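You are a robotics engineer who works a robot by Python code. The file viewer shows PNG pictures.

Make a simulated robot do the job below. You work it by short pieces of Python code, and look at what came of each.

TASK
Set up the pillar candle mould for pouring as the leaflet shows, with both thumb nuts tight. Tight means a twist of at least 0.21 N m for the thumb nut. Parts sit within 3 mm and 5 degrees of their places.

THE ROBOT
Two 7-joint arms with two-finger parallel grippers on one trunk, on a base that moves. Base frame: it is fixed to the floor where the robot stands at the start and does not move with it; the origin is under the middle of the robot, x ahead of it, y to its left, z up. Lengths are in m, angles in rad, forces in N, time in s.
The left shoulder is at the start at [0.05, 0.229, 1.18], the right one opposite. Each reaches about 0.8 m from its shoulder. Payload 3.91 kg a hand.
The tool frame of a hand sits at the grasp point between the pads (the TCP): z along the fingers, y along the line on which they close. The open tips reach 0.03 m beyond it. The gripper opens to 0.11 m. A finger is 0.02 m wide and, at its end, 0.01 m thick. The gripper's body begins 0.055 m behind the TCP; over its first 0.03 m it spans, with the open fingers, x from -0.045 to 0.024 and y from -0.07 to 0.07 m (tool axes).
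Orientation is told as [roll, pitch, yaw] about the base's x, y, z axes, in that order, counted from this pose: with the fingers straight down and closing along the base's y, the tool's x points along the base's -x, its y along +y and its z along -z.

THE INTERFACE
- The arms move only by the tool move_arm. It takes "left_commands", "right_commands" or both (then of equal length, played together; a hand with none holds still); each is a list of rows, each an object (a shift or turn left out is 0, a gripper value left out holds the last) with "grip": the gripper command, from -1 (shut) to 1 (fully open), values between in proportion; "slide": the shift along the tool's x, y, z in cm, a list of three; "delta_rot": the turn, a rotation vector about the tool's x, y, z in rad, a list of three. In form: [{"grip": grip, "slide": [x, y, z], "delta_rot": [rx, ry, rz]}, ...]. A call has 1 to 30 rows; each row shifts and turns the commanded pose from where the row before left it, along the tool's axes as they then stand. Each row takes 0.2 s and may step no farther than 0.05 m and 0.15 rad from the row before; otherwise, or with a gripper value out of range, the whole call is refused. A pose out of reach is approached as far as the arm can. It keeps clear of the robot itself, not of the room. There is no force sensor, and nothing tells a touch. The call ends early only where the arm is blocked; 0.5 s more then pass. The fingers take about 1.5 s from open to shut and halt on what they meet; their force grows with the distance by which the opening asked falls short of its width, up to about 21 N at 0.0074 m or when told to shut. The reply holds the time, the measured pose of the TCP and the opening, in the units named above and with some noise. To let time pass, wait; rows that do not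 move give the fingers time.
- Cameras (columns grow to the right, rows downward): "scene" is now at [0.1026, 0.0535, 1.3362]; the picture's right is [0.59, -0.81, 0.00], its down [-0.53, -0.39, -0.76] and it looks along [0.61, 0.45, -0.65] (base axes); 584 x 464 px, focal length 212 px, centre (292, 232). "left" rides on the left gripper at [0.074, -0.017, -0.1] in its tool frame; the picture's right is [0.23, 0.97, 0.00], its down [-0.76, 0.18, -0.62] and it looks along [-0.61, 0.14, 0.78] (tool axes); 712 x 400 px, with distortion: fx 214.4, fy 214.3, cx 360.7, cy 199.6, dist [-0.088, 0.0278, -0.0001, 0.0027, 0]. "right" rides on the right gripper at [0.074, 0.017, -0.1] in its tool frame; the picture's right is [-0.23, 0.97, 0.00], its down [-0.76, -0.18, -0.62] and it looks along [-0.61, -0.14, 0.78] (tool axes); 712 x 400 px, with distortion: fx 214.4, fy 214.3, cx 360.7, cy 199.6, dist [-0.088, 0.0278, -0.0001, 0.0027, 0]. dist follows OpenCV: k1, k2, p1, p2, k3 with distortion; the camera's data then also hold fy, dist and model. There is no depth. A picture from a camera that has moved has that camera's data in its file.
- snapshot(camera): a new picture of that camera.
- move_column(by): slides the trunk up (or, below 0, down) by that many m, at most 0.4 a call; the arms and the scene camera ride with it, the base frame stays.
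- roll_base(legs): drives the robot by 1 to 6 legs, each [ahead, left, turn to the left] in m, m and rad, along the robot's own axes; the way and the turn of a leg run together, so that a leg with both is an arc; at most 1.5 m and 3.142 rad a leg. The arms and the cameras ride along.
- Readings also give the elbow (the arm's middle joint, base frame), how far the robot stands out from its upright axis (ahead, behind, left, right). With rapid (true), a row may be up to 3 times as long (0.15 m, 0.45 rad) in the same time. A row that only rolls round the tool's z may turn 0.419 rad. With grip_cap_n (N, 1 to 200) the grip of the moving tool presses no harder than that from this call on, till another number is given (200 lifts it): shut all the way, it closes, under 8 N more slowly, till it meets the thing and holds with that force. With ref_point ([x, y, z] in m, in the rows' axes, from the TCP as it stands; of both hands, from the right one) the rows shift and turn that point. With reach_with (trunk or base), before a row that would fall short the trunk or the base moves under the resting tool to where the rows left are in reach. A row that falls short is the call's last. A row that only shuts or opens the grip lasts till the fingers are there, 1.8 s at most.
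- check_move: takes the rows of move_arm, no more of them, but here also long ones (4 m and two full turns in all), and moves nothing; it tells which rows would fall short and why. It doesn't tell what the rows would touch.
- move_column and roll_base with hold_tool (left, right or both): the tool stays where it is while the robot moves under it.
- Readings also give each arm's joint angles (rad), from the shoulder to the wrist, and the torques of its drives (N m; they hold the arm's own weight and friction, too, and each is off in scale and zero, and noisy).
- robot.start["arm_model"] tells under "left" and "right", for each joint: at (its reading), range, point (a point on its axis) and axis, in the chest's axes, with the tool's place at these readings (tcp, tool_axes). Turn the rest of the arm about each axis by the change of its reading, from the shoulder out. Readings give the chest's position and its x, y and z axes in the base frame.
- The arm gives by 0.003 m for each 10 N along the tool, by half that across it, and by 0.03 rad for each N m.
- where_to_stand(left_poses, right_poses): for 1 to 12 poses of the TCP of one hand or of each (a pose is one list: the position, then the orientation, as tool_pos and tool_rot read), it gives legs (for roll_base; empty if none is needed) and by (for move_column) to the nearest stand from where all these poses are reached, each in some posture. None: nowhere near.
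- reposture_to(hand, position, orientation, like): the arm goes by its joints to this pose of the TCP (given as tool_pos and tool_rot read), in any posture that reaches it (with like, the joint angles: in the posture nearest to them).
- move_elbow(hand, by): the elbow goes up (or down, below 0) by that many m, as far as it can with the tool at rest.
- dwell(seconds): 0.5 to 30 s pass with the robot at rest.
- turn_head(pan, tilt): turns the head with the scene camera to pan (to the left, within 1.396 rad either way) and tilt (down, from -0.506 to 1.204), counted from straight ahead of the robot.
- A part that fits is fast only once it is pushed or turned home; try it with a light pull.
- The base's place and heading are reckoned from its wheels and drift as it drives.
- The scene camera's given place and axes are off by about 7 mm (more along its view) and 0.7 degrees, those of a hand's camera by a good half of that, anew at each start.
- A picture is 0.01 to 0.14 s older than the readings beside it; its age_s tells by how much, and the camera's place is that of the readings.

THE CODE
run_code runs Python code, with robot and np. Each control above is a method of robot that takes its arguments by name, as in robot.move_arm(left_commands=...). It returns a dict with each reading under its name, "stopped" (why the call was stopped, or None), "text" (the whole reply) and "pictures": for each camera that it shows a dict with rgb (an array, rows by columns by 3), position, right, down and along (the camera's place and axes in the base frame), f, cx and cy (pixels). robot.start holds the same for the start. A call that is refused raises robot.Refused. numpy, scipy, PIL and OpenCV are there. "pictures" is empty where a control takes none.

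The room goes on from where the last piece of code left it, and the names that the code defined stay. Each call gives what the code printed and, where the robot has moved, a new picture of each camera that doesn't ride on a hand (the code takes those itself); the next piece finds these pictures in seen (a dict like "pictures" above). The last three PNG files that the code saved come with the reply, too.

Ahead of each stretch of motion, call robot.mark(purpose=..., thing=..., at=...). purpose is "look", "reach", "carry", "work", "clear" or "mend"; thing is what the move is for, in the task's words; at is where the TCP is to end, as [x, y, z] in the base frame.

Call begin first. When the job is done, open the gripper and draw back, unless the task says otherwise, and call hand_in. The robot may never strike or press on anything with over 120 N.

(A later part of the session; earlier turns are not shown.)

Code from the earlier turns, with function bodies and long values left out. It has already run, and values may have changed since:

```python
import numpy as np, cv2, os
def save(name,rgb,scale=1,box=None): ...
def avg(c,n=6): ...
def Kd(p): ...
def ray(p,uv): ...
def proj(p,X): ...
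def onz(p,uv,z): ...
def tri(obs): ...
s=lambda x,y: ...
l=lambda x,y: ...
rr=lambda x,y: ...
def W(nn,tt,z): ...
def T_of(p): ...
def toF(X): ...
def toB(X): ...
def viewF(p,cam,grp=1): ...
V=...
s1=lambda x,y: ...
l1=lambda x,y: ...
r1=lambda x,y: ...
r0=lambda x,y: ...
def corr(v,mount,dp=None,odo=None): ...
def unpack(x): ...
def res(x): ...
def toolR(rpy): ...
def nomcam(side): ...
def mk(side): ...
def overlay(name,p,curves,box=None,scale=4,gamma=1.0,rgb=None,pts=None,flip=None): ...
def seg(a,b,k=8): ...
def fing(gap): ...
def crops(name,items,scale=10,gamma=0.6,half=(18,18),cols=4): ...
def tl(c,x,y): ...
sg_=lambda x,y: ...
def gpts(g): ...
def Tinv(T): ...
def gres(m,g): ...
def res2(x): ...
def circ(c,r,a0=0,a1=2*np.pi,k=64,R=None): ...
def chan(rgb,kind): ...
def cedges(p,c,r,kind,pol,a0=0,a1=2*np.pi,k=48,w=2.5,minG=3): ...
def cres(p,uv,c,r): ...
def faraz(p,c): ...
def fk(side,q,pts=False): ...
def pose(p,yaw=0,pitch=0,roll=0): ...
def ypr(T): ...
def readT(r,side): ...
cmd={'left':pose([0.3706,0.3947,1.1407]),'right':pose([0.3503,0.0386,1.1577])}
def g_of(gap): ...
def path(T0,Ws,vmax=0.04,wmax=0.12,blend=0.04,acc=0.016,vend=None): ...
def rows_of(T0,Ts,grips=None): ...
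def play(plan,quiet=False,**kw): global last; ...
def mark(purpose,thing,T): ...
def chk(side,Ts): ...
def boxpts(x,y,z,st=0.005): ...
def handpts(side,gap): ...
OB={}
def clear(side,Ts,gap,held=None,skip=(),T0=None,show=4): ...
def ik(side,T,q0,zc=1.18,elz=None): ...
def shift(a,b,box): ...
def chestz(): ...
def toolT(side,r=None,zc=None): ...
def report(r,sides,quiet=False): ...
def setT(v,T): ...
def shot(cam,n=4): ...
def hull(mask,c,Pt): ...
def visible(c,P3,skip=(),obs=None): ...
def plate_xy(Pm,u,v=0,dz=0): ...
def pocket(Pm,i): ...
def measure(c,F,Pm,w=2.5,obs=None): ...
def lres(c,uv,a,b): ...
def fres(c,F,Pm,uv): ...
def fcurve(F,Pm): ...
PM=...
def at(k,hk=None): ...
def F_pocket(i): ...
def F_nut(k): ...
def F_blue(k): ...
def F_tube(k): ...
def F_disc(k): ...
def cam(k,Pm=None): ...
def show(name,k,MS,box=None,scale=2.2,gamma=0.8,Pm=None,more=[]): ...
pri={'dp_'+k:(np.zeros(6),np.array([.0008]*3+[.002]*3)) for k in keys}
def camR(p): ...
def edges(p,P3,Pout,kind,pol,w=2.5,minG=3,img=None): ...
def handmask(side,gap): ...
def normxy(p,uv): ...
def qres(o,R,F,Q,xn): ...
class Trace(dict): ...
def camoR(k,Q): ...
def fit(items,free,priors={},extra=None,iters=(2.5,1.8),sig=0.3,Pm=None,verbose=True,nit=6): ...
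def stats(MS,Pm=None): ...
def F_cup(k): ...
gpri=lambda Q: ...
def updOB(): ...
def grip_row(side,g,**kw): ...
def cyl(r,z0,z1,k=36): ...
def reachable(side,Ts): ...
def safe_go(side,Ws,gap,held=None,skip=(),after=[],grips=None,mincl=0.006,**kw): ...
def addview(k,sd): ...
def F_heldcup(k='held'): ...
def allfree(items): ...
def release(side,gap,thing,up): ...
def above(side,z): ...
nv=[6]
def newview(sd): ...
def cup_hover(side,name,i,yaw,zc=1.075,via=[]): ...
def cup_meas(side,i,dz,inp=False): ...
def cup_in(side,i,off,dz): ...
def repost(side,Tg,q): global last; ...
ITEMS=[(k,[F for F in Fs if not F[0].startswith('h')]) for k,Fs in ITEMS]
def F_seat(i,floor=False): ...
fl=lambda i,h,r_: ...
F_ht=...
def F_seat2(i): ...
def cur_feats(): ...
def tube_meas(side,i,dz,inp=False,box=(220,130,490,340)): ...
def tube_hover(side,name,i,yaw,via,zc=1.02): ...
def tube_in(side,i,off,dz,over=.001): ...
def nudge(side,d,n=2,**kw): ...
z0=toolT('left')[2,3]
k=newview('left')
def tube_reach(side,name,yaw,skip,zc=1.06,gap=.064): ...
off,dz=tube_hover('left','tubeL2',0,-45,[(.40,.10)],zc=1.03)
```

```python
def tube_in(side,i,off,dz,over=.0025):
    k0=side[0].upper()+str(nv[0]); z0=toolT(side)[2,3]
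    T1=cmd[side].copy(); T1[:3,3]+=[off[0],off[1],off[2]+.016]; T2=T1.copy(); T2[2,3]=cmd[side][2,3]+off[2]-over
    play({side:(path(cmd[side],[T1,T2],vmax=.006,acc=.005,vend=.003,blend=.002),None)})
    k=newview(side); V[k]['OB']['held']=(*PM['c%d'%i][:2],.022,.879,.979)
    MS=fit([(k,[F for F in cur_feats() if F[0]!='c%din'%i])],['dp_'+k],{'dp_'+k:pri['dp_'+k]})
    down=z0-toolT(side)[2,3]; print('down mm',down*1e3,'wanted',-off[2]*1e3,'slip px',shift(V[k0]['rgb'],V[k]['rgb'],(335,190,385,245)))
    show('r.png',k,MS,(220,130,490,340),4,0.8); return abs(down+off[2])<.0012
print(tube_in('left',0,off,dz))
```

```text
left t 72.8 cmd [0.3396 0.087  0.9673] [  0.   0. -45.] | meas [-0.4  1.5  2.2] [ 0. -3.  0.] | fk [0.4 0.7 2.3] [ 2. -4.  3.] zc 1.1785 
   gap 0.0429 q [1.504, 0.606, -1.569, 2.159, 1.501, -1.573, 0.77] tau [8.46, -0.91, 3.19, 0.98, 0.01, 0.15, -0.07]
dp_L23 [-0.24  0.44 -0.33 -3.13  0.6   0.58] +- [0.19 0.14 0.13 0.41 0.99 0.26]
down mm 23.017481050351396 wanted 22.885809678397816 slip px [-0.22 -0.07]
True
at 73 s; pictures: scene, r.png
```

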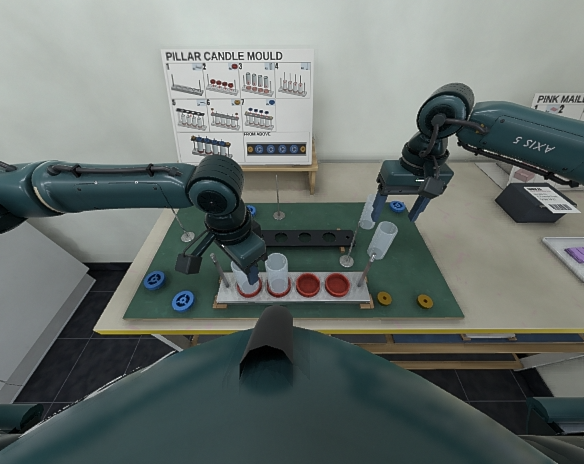

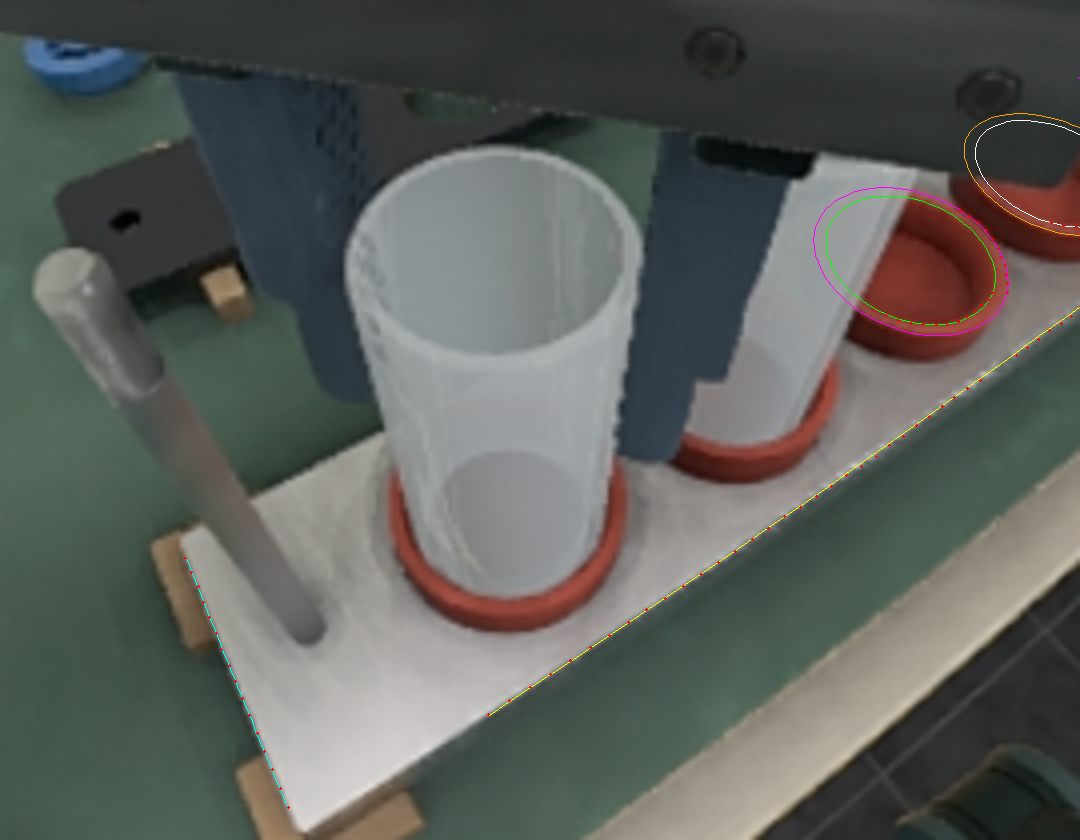

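```python
OB['t0']=(*PM['c0'][:2],.022,.879,.979)
release('left',.062,'tube',1.06)
c=PM['wickL']; mark('reach','wick',pose([c[0],c[1],1.02]))
safe_go('left',[above('left',1.075),pose([c[0],c[1],1.065],-20)],.062,skip=['t0'],grips=lambda N:[None]*(N-5)+[g_of(.035)]*5,blend=.04,vend=.012)
kw_=newview('left'); ITEMS.append((kw_,cur_feats()))
MS=fit([(kw_,cur_feats())],['dp_'+kw_],{'dp_'+kw_:pri['dp_'+kw_]}); show('l.png',kw_,MS)
tube_reach('right','tubeR1',0,[],gap=.072)
off,dz=tube_hover('right','tubeR1',2,45,[(.495,-.13)],zc=1.03)
```

```text
clearance mm [('t1', np.float64(14.0)), ('studL', np.float64(16.0)), ('wickL', np.float64(27.2)), ('cup0', np.float64(50.1))]
left t 77.1 cmd [0.5032 0.2902 1.065 ] [  0.   0. -20.] | meas [ 0.5 -0.8  0.3] [-3.  2. -3.] | fk [-0.4  0.1 -0.3] [-4.  1. -4.] zc 1.1841 
   gap 0.0349 q [1.621, 0.892, -1.421, 1.546, 1.602, -1.759, 0.307] tau [12.68, -1.52, 5.7, 0.68, 0.24, -0.14, -0.06]
dp_L24 [-0.3   0.55  0.17 -0.87 -0.67  0.58] +- [0.35 0.26 0.33 0.66 0.99 0.45]
clearance mm [('wickR', np.float64(24.7)), ('studR', np.float64(47.4)), ('tubeR2', np.float64(60.4)), ('cup3', np.float64(99.2))]
right t 78.4 cmd [ 0.4476 -0.2315  0.952 ] [0. 0. 0.] | meas [ 1.  -1.2 -0.2] [-3.  4.  0.] | fk [ 0.5 -0.3 -0.6] [-3.  4.  0.] zc 1.1841 
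   gap 0.072 q [1.454, 0.897, -1.557, 1.834, -1.66, 1.52, -2.203] tau [10.04, 0.16, 7.48, 2.08, -0.08, -0.1, 0.06]
dp_R25 [ 0.2   0.01  0.34 -0.12  1.3   0.03] +- [0.24 0.23 0.16 1.02 1.32 0.5 ]
tubeR1 [ 447.44 -231.53] +- [0.16 0.16]
tube - tcp [-0.8411  0.2075]
right t 79.5 cmd [ 0.4476 -0.2315  0.952 ] [0. 0. 0.] | meas [ 1.  -1.2  0.1] [-3.  2.  0.] | fk [ 0.5 -0.7  0.3] [-3.  2.  0.] zc 1.1841 
   gap 0.0432 q [1.456, 0.899, -1.557, 1.836, -1.66, 1.52, -2.203] tau [10.08, -0.07, 7.31, 1.88, 0.0, -0.04, 0.01]
clearance mm [('cup2', np.float64(10.3)), ('t1', np.float64(16.5)), ('cup3', np.float64(19.4)), ('cup1', np.float64(20.2))]
right t 82.5 cmd [ 0.3406 -0.0442  0.9933] [ 0.  0. 45.] | meas [ 0.5  0.3 -0.3] [-3.  0. -0.] | fk [-0.6 -0.3 -0.7] [-2. -1.  0.] zc 1.1893 
   gap 0.0432 q [1.513, 0.438, -1.536, 2.068, -1.613, 1.607, -2.299] tau [9.78, -0.36, 7.07, 1.86, -0.07, -0.08, 0.04]
dp_R26 [-0.33 -0.46  0.11  0.56 -0.35 -0.42] +- [0.16 0.21 0.16 0.67 0.84 0.39]
hb [340.04 -45.43 901.52] +- [0.16 0.18 0.39]
ht [340.37 -45.  ] +- [0.41 0.34]
offset bottom mm [  0.5488   1.1897 -22.2289] top [0.2224 0.7677]
at 83 s; pictures: scene, l.png, r0.png, r.png
```

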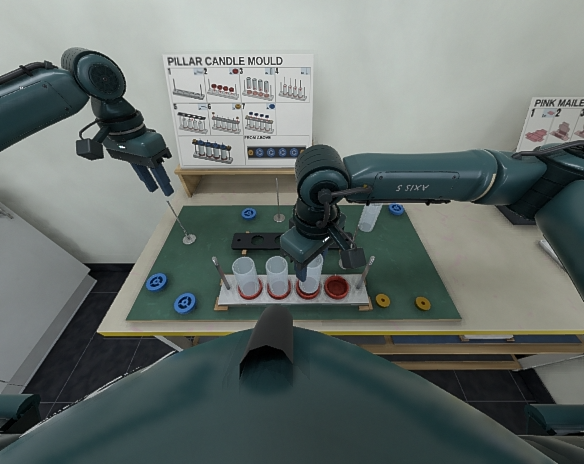

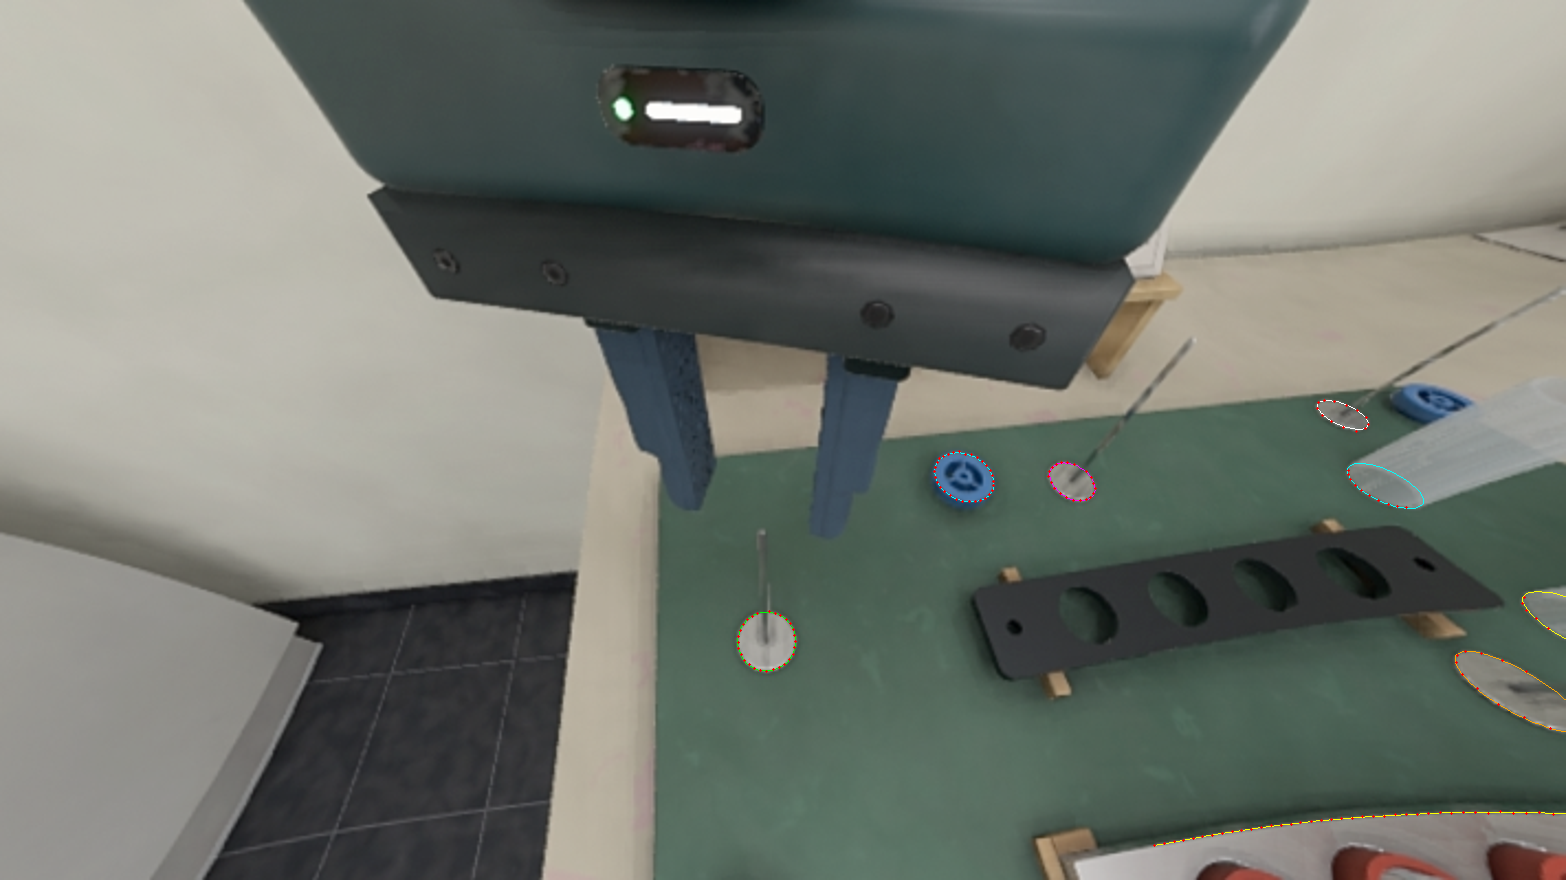

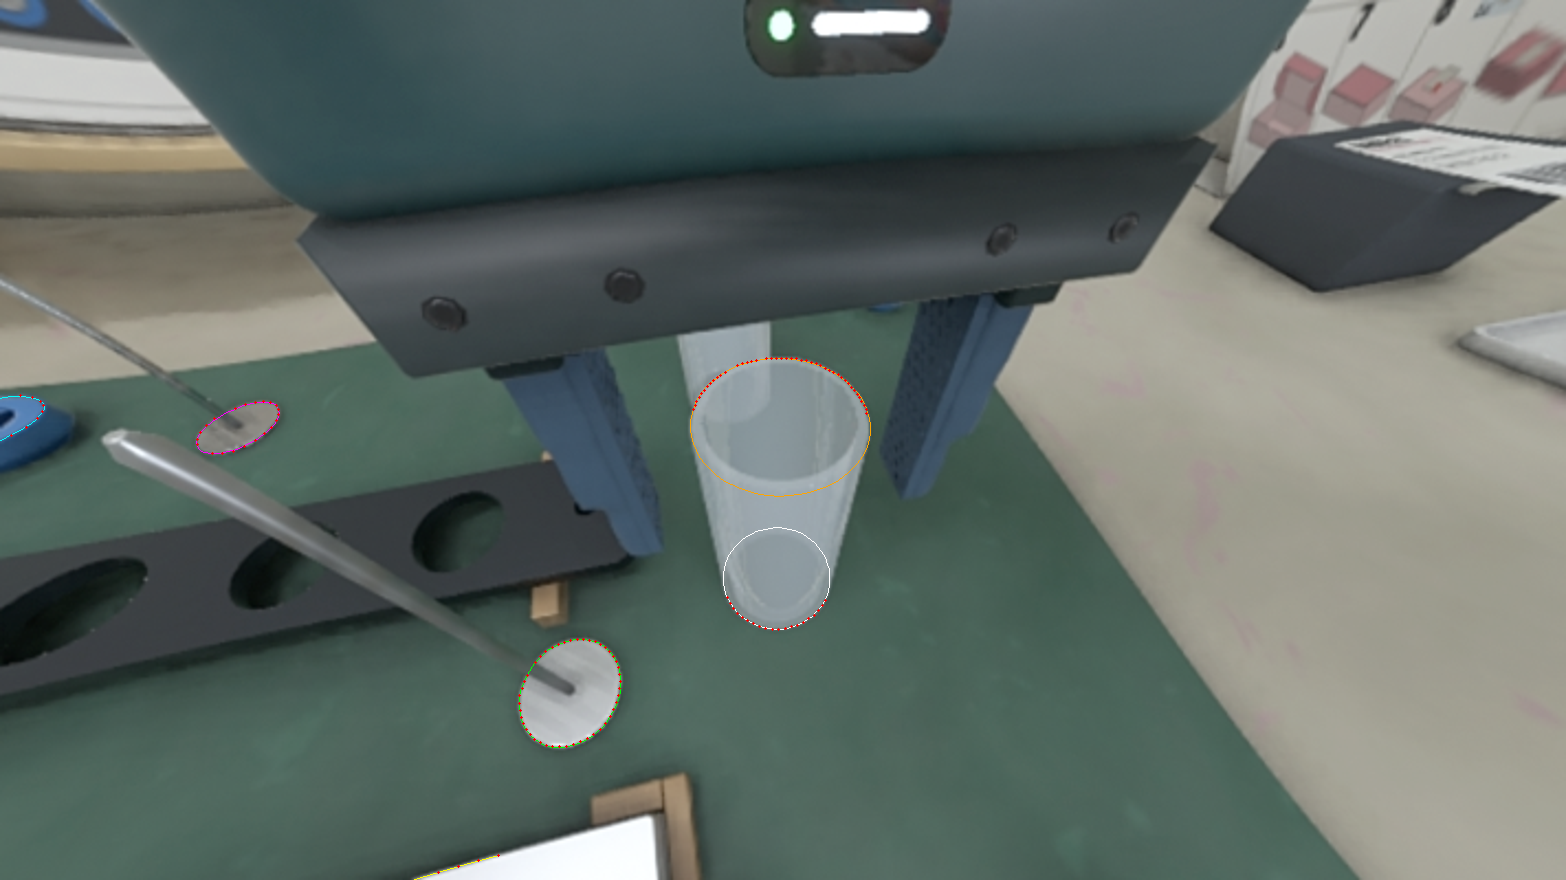

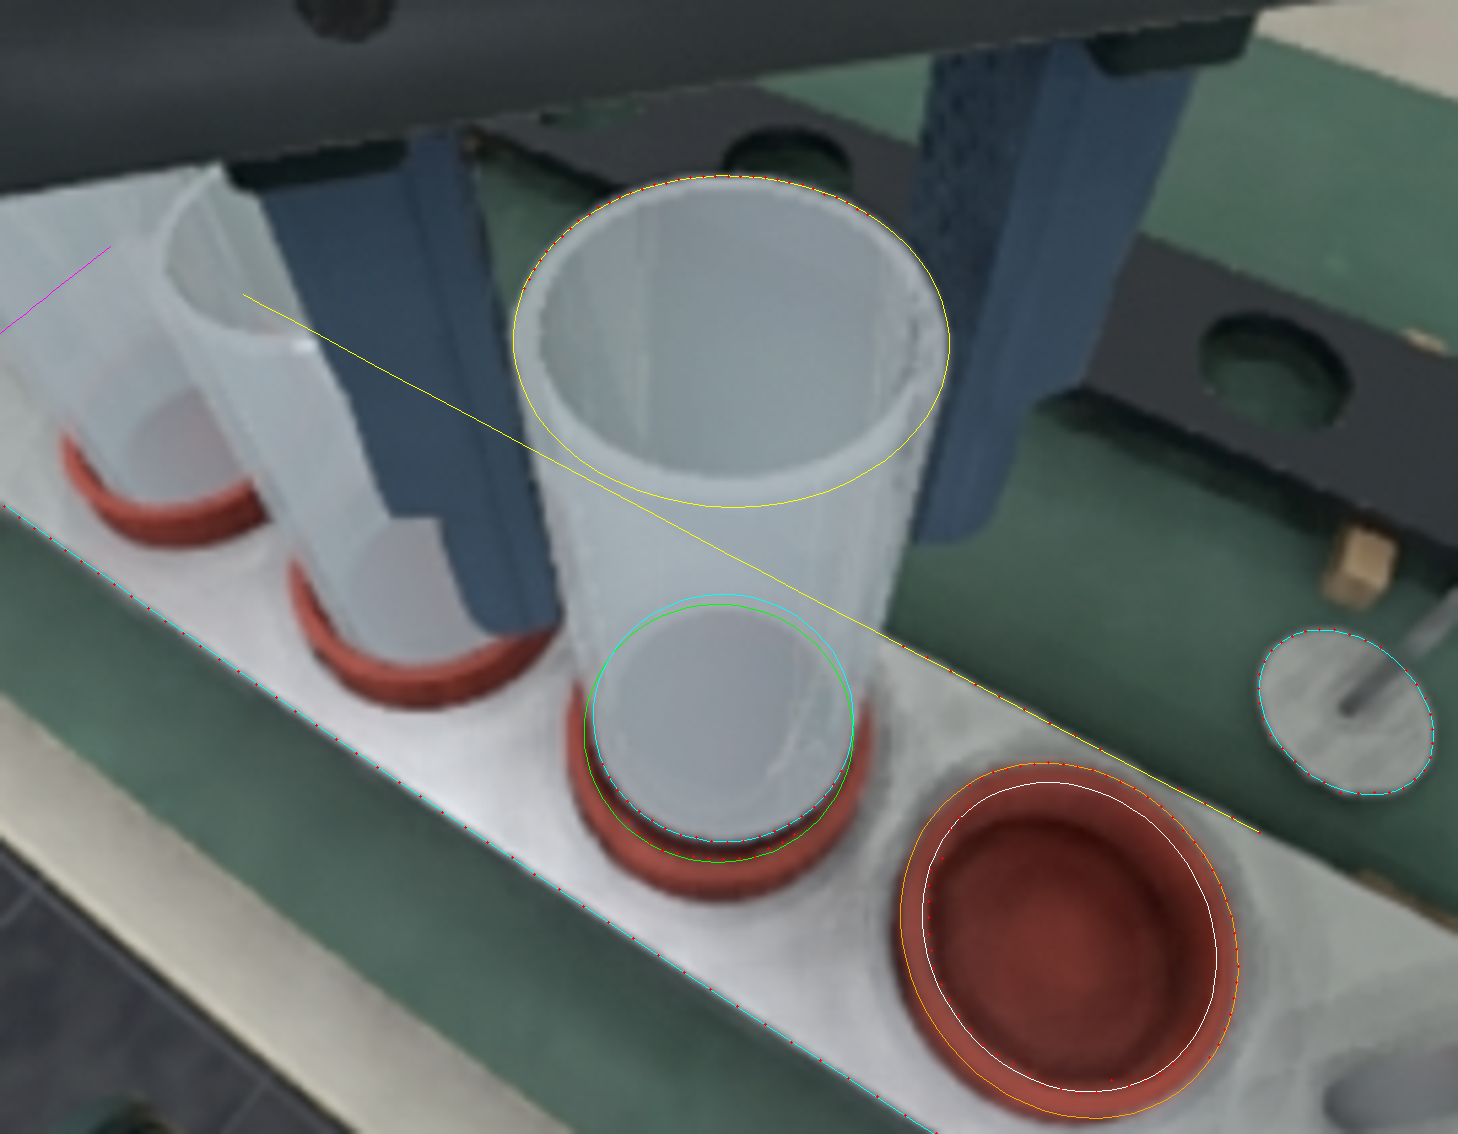

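```python
ok=tube_in('right',2,off,dz); os.replace('r.png','r1.png'); assert ok
OB['t2']=(*PM['c2'][:2],.022,.879,.979)
release('right',.062,'tube',1.05)
tube_reach('right','tubeR2',0,['t2'],gap=.062,zc=1.07)
off,dz=tube_hover('right','tubeR2',3,45,[(.48,-.085),(.40,-.092)],zc=1.03)
```

```text
right t 83.8 cmd [ 0.3411 -0.043   0.9686] [ 0.  0. 45.] | meas [ 1.4  0.3 -0.1] [-3.  0. -0.] | fk [ 0.8 -0.3  1. ] [-1. -0. -1.] zc 1.1894 
   gap 0.0432 q [1.473, 0.435, -1.574, 2.054, -1.67, 1.574, -2.307] tau [8.92, -0.71, 6.5, 1.72, 0.04, -0.1, -0.04]
dp_R27 [-0.14 -0.04  0.25 -1.18  0.24 -0.35] +- [0.15 0.2  0.16 0.67 0.86 0.4 ]
down mm 23.00742545708323 wanted 22.228865200284332 slip px [ 0.12 -0.04]
clearance mm [('t1', np.float64(12.5)), ('wickR2', np.float64(26.0)), ('wickR', np.float64(31.1)), ('cup2', np.float64(51.8))]
right t 87.7 cmd [ 0.5539 -0.2307  0.952 ] [0. 0. 0.] | meas [-0.1  0.3 -1.2] [-1.  1.  2.] | fk [ 0.7 -0.5 -1. ] [-1. -0.  0.] zc 1.1824 
   gap 0.0619 q [1.442, 0.642, -1.492, 1.312, -1.672, 1.546, -2.475] tau [13.02, -0.31, 7.13, 2.04, -0.04, -0.08, 0.0]
dp_R28 [-0.05  0.04  0.28 -1.96  3.38  0.88] +- [0.3  0.48 0.16 1.01 1.49 0.88]
tubeR2 [ 553.87 -230.92] +- [0.19 0.33]
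tube - tcp [-0.6002  0.225 ]
right t 88.8 cmd [ 0.5539 -0.2307  0.952 ] [0. 0. 0.] | meas [ 1.  -0.2  0.8] [-1. -1.  2.] | fk [ 0.3 -0.4 -0.5] [-1.  1.  0.] zc 1.1824 
   gap 0.043 q [1.443, 0.642, -1.492, 1.312, -1.67, 1.548, -2.475] tau [13.09, -0.19, 7.08, 1.94, -0.02, 0.0, 0.0]
clearance mm [('cup3', np.float64(10.3)), ('t2', np.float64(16.1)), ('cup2', np.float64(20.2)), ('studR', np.float64(20.3))]
right t 92.2 cmd [ 0.3408 -0.11    0.9926] [ 0.  0. 45.] | meas [ 1.1 -0.3  0.4] [2. 2. 1.] | fk [ 0.8 -0.8 -0.1] [1. 4. 1.] zc 1.1803 
   gap 0.043 q [1.504, 0.672, -1.492, 2.18, -1.588, 1.63, -2.423] tau [9.28, -0.22, 6.83, 1.79, -0.08, -0.05, 0.05]
dp_R29 [-0.46 -0.12 -0.21  0.48 -0.42 -0.33] +- [0.2  0.22 0.26 0.75 1.02 0.41]
hb [ 340.65 -110.89  902.13] +- [0.17 0.19 0.39]
ht [ 340.89 -111.52] +- [0.45 0.37]
offset bottom mm [  0.0972   0.9025 -22.8074] top [-0.139   1.5256]
at 92 s; pictures: scene, r1.png, r0.png, r.png
```

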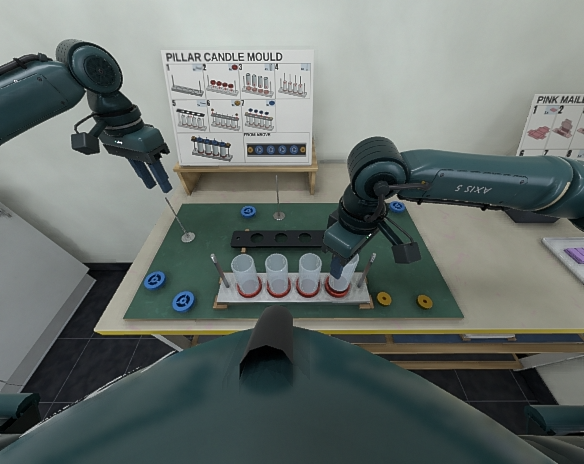

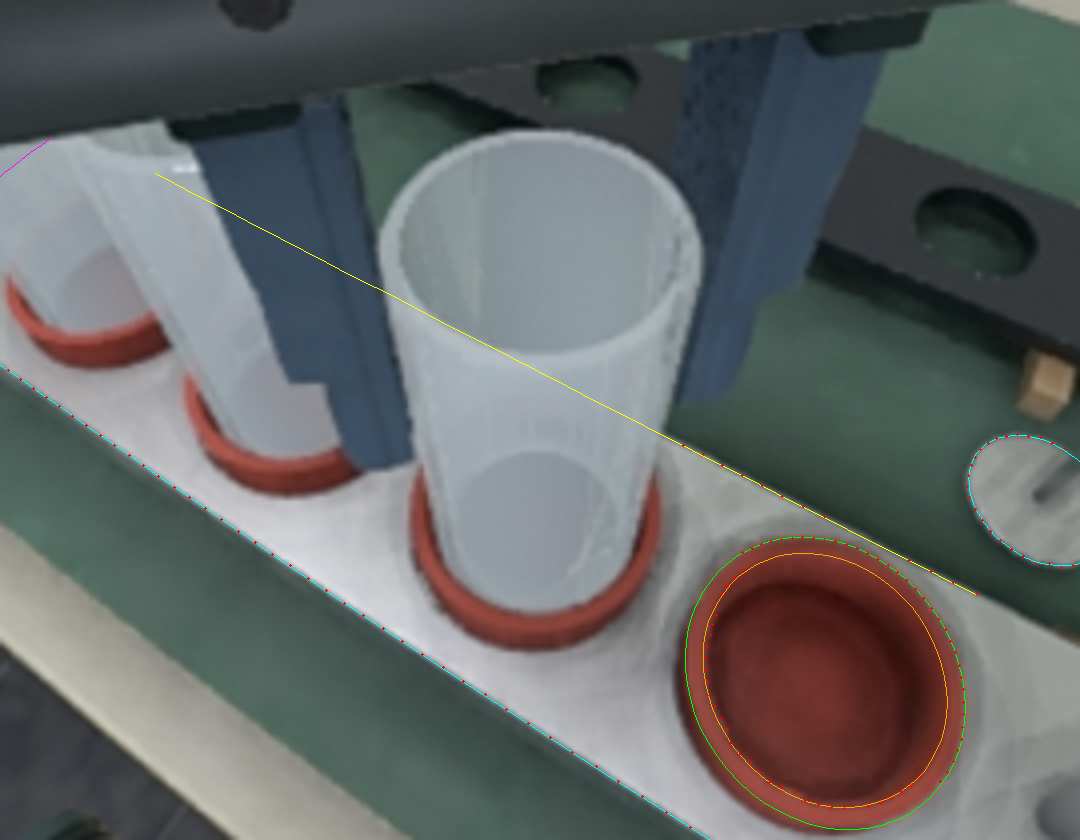

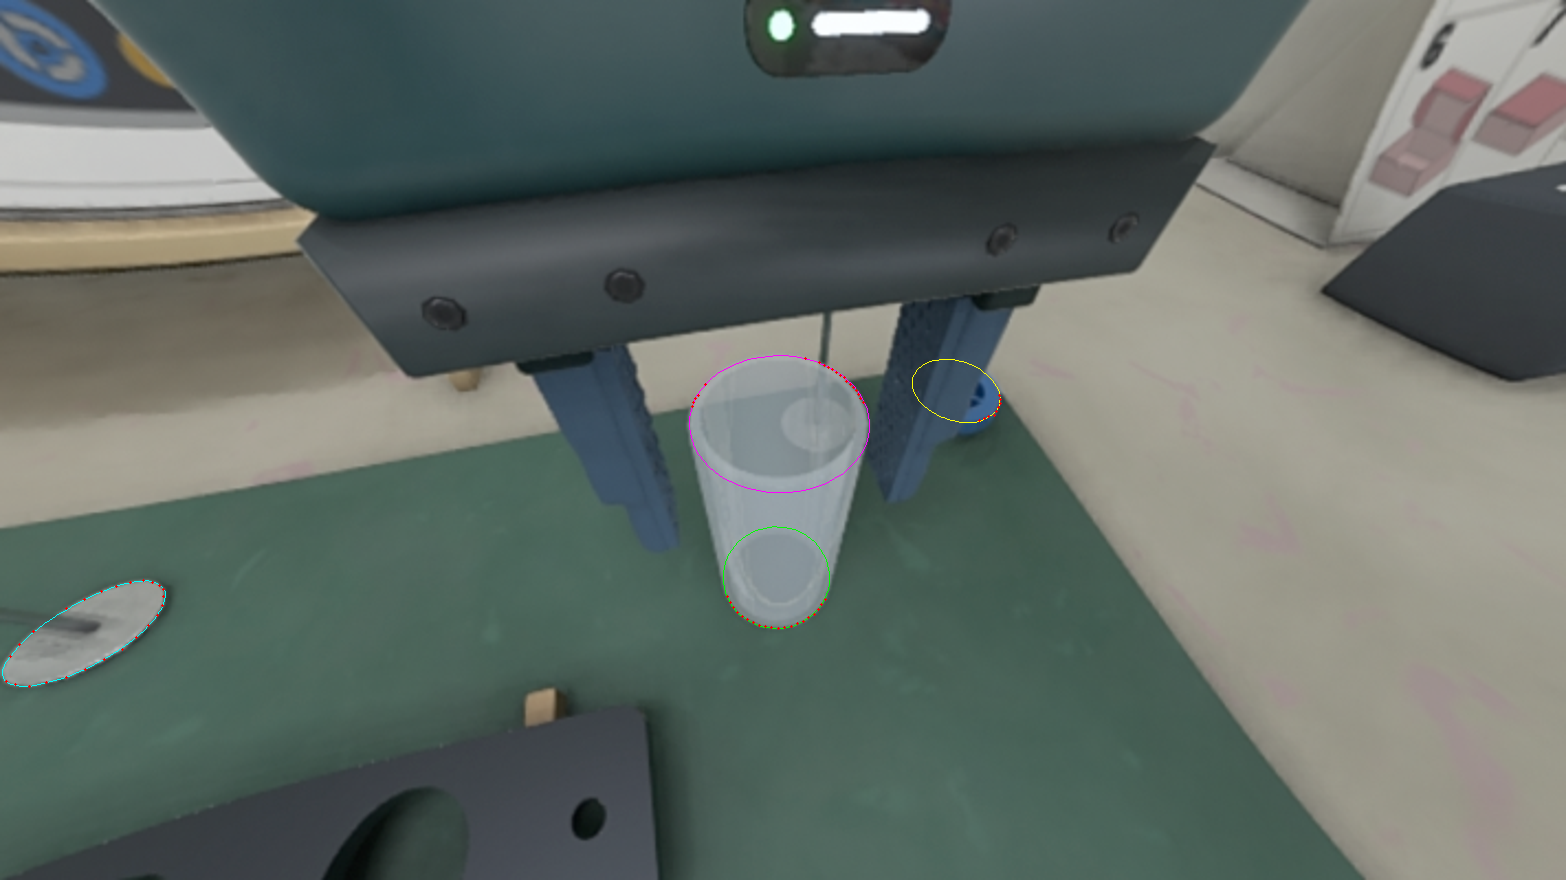

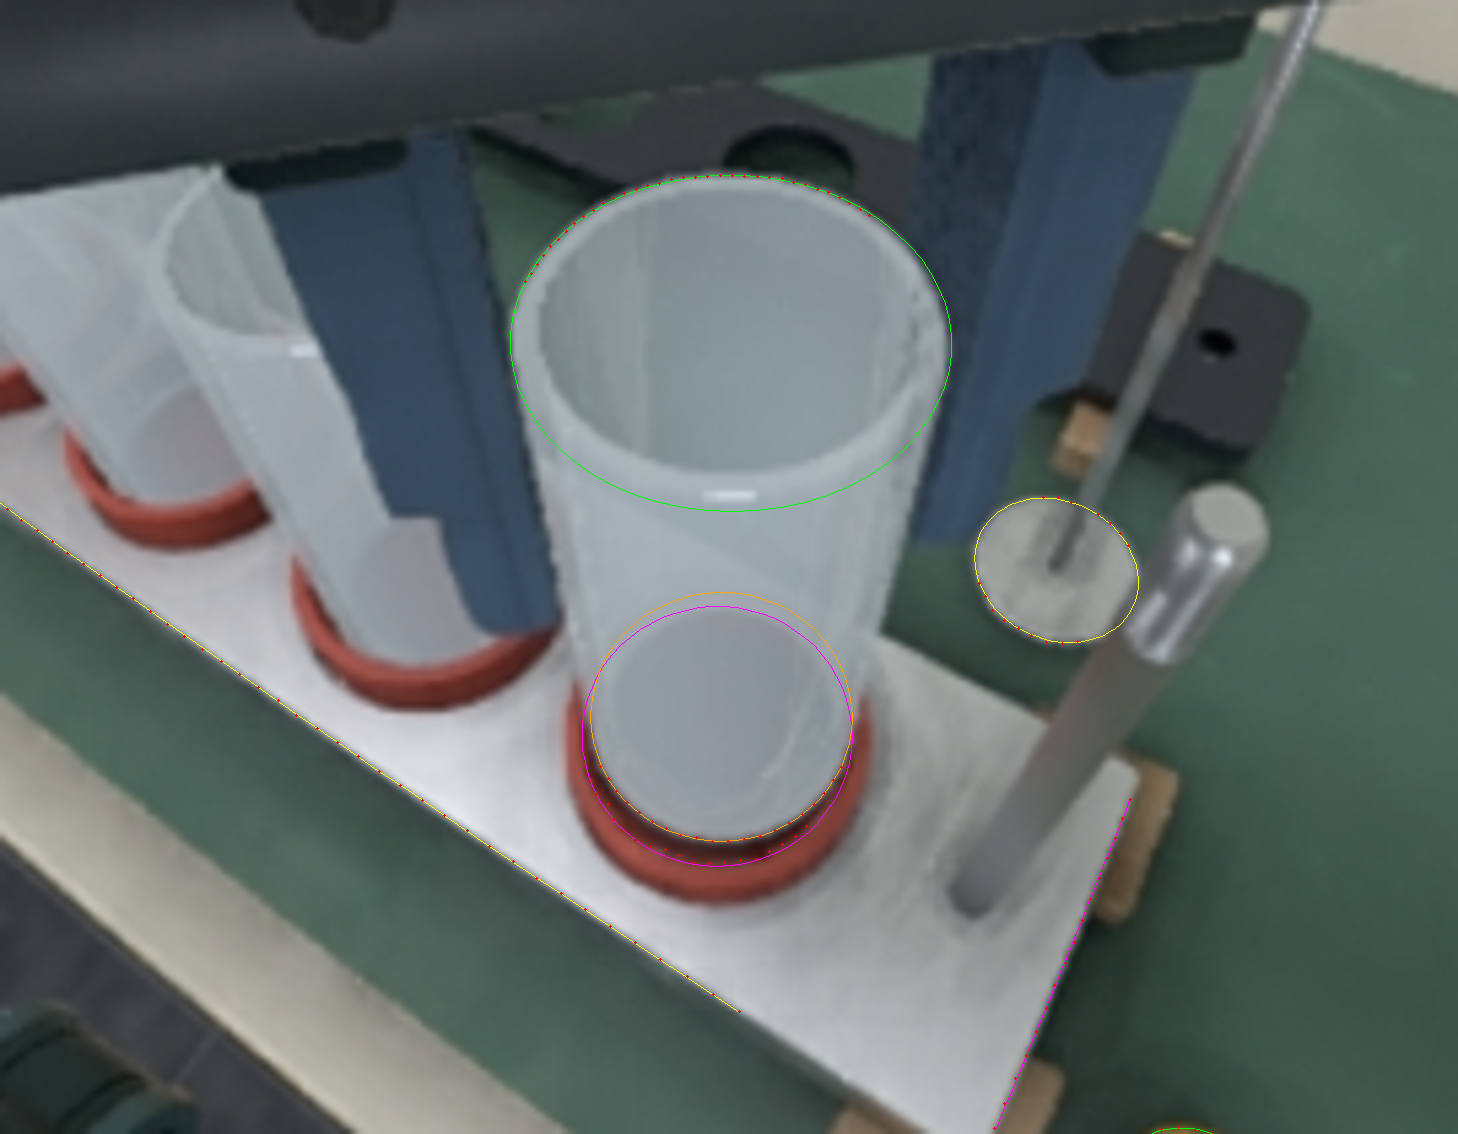

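```python
ok=tube_in('right',3,off,dz); os.replace('r.png','r1.png'); print(ok)
fl2=lambda x,y,sc=2.2:np.array([711-(x/sc-.5),399-(y/sc-.5)])
print('wickL top',tri([(cam('L24'),fl2(762,531)),(cam('L21'),fl2(357,229)),(cam('L13'),fl2(708,573))]),PM['wickL'])
print('wickR top',tri([(cam('R12'),fl2(452,626)),(cam('R25'),fl2(112,437))]),PM['wickR'])
print('wickB top',tri([(cam('R12'),fl2(30,301)),(cam('L24'),fl2(1192,340)),(cam('L13'),fl2(1198,521))]),PM['wickB'])
PM['rin']=np.array([.019])
k='R29'
Fi=[('tin','c',lambda Q:(np.array([*Q['ht'],Q['hb'][2]+Q['htube'][0]]),Q['rin'][0]),'all','gray',1,('held',),3)]
MS=fit([(k,Fi+F_ht[:1])],['rin','ht']); show('r.png',k,MS,(300,150,410,240),12)
overlay('r0.png',cam('R25'),[],(35,180,115,240),14)
```

```text
right t 93.5 cmd [ 0.3408 -0.1091  0.9673] [ 0.  0. 45.] | meas [ 1.2 -0.7  3.1] [1. 1. 1.] | fk [ 1.2 -0.4  2.4] [1. 3. 1.] zc 1.1805 
   gap 0.043 q [1.459, 0.668, -1.527, 2.175, -1.655, 1.599, -2.424] tau [7.83, -1.04, 5.12, 1.7, -0.12, -0.06, 0.07]
dp_R30 [-0.4  -0.05  0.13 -0.11  0.09 -1.  ] +- [0.17 0.21 0.26 0.74 1.03 0.4 ]
down mm 22.788033803447185 wanted 22.807416973767204 slip px [ 0.1  -0.06]
True
wickL top (array([0.5036, 0.2905, 1.0082]), [array([-0.1, -0.5]), array([-0.8,  0.3]), array([0.3, 0.3])]) [0.5032 0.2902]
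wickR top (array([ 0.4209, -0.1494,  1.0091]), [array([-0.,  0.]), array([ 0., -0.])]) [ 0.4208 -0.1489]
wickB top (array([0.591 , 0.0342, 1.0071]), [array([-0.3, -0.6]), array([-0.3,  0.1]), array([0.1, 0.3])]) [0.5907 0.0332]
rin [19.23] +- [0.12]
ht [ 341.17 -111.5 ] +- [0.11 0.11]
at 93 s; pictures: scene, r1.png, r.png, r0.png
```

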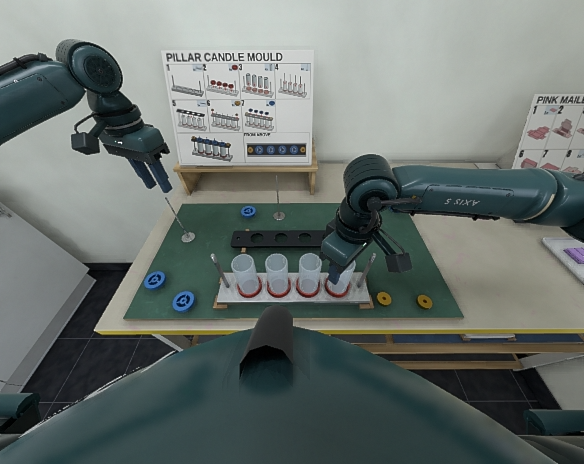

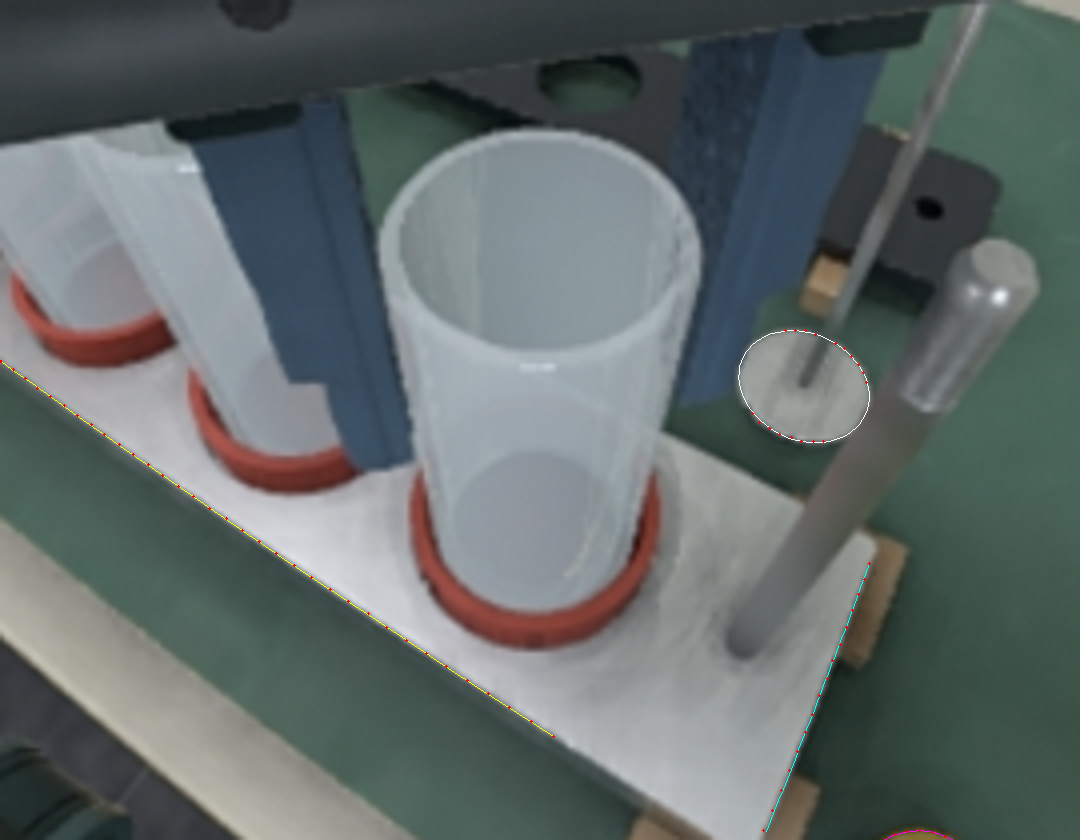

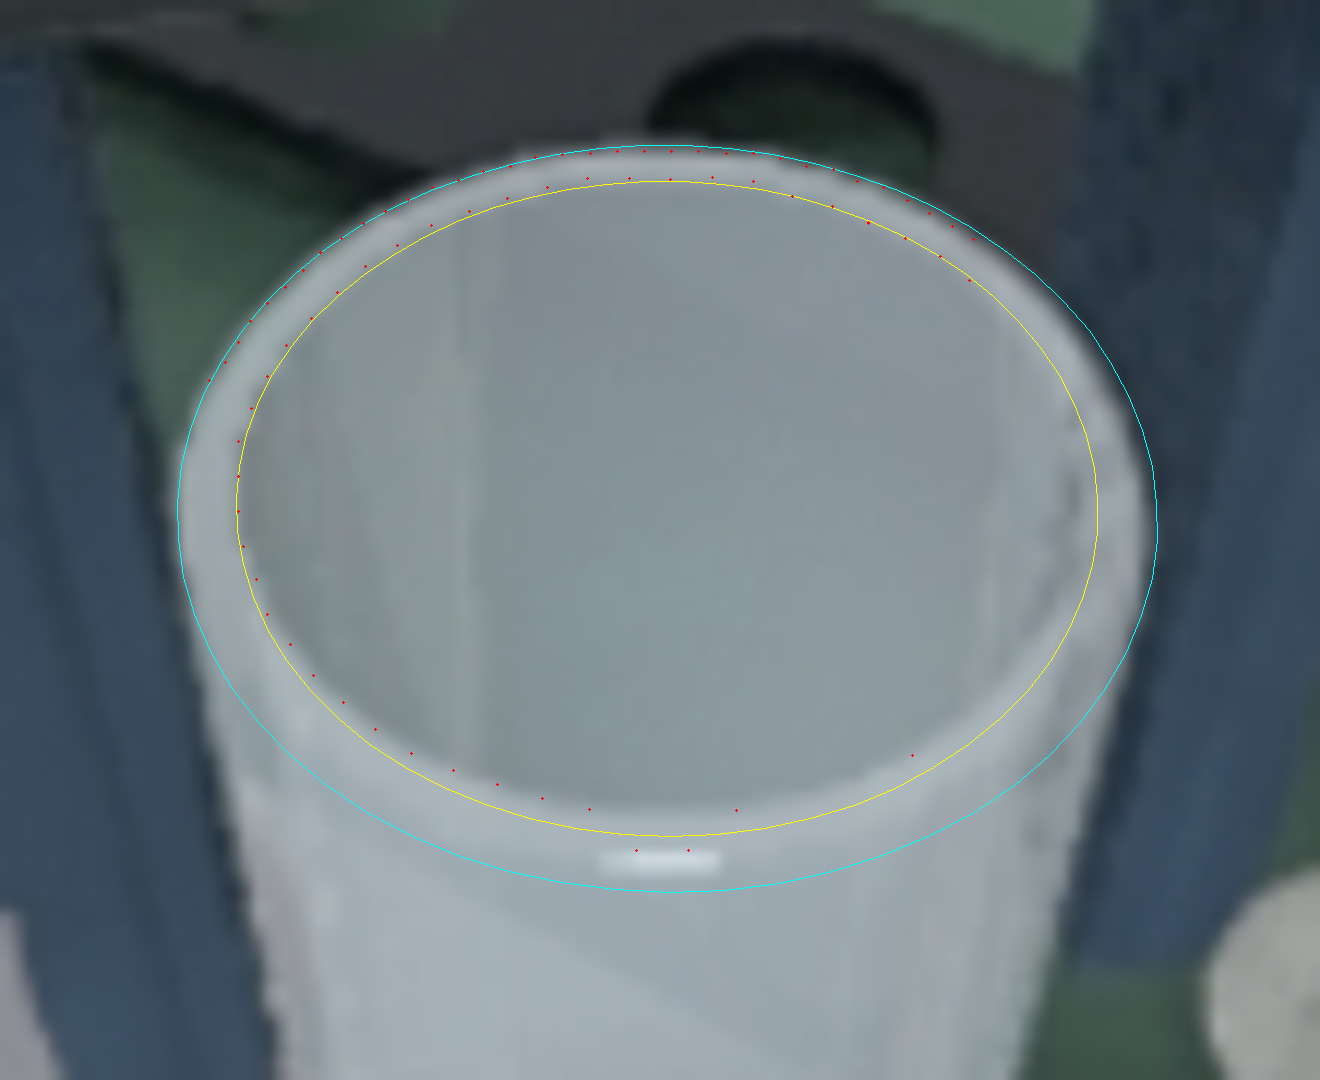

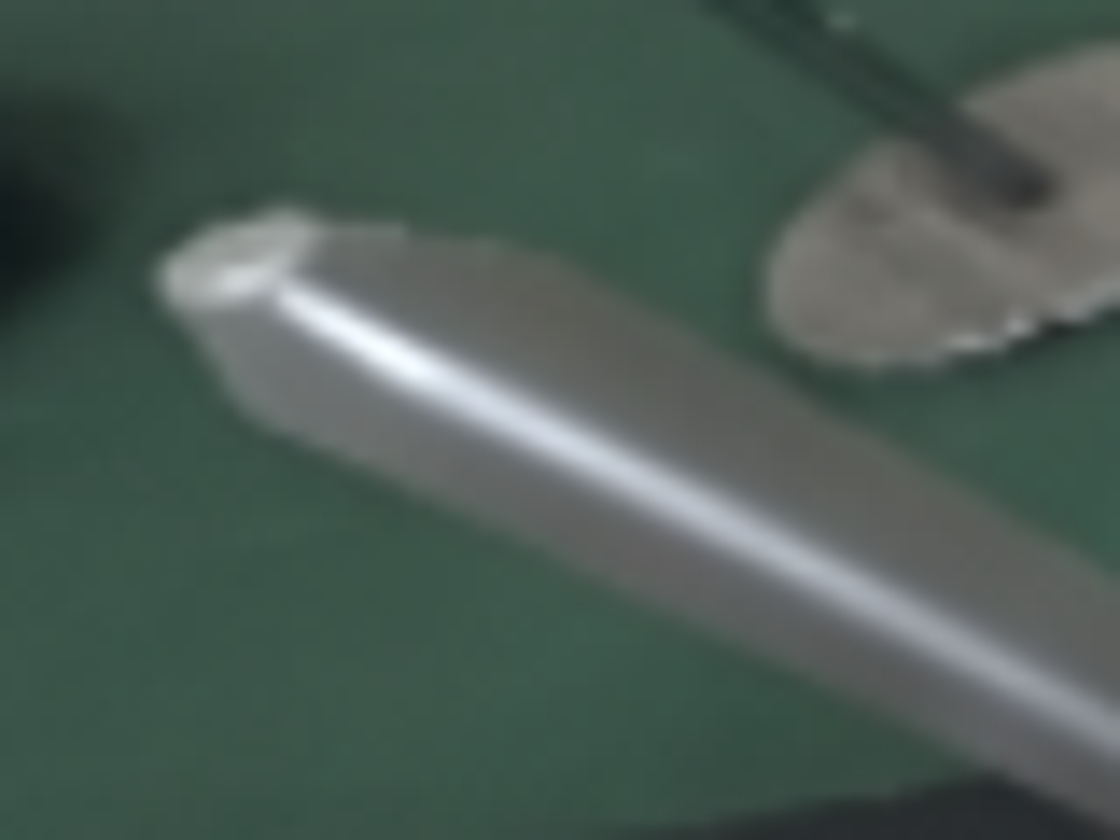

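```python
OB['t3']=(*PM['c3'][:2],.022,.879,.979)
release('right',.062,'tube',1.06)
def wick_reach(side,name,yaw,skip,zc=1.07,gap0=.062,via=[]):
    c=PM[name]; Tg=pose([c[0],c[1],.999],yaw)
    mark('reach','wick pin',Tg)
    Ws=[above(side,zc)]+via+[pose([c[0],c[1],zc],yaw),Tg] if np.linalg.norm(cmd[side][:2,3]-c)>.01 else [Tg]
    safe_go(side,Ws,gap0,skip=[name]+skip,grips=lambda N:[None]*min(5,N-1)+[g_of(.028)]*(N-min(5,N-1)),blend=.03,vend=.008)
    k=newview(side)
    MS=fit([(k,cur_feats())],['dp_'+k,name],{'dp_'+k:pri['dp_'+k],name:(PM[name].copy(),.002)}); ITEMS.append((k,cur_feats()))
    show('r0.png',k,MS); e=PM[name]-V[k]['Tfk'][:2,3]-PM['dp_'+k][:2]; print('wick - tcp',e*1e3); assert np.linalg.norm(e)<.003
    return k
k=wick_reach('right','wickR',25,['t3'])
```

```text
clearance mm [('t2', np.float64(12.7)), ('studR', np.float64(16.2)), ('cup3', np.float64(50.1)), ('cup2', np.float64(50.8))]
right t 96.6 cmd [ 0.4208 -0.1489  0.999 ] [ 0.  0. 25.] | meas [ 1.3 -0.7  0.9] [-3. -3. -3.] | fk [ 0.5 -1.4  0. ] [-2. -2. -5.] zc 1.1836 
   gap 0.0281 q [1.503, 0.723, -1.471, 1.925, -1.602, 1.641, -2.375] tau [10.11, -0.22, 7.33, 1.84, -0.03, -0.08, -0.03]
dp_R31 [0.08 0.15 0.27 0.78 0.64 1.86] +- [0.27 0.16 0.27 0.5  1.12 0.43]
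wickR [ 420.95 -148.92] +- [0.19 0.19]
wick - tcp [-0.4857  1.1754]
at 97 s; pictures: scene, r0.png
```

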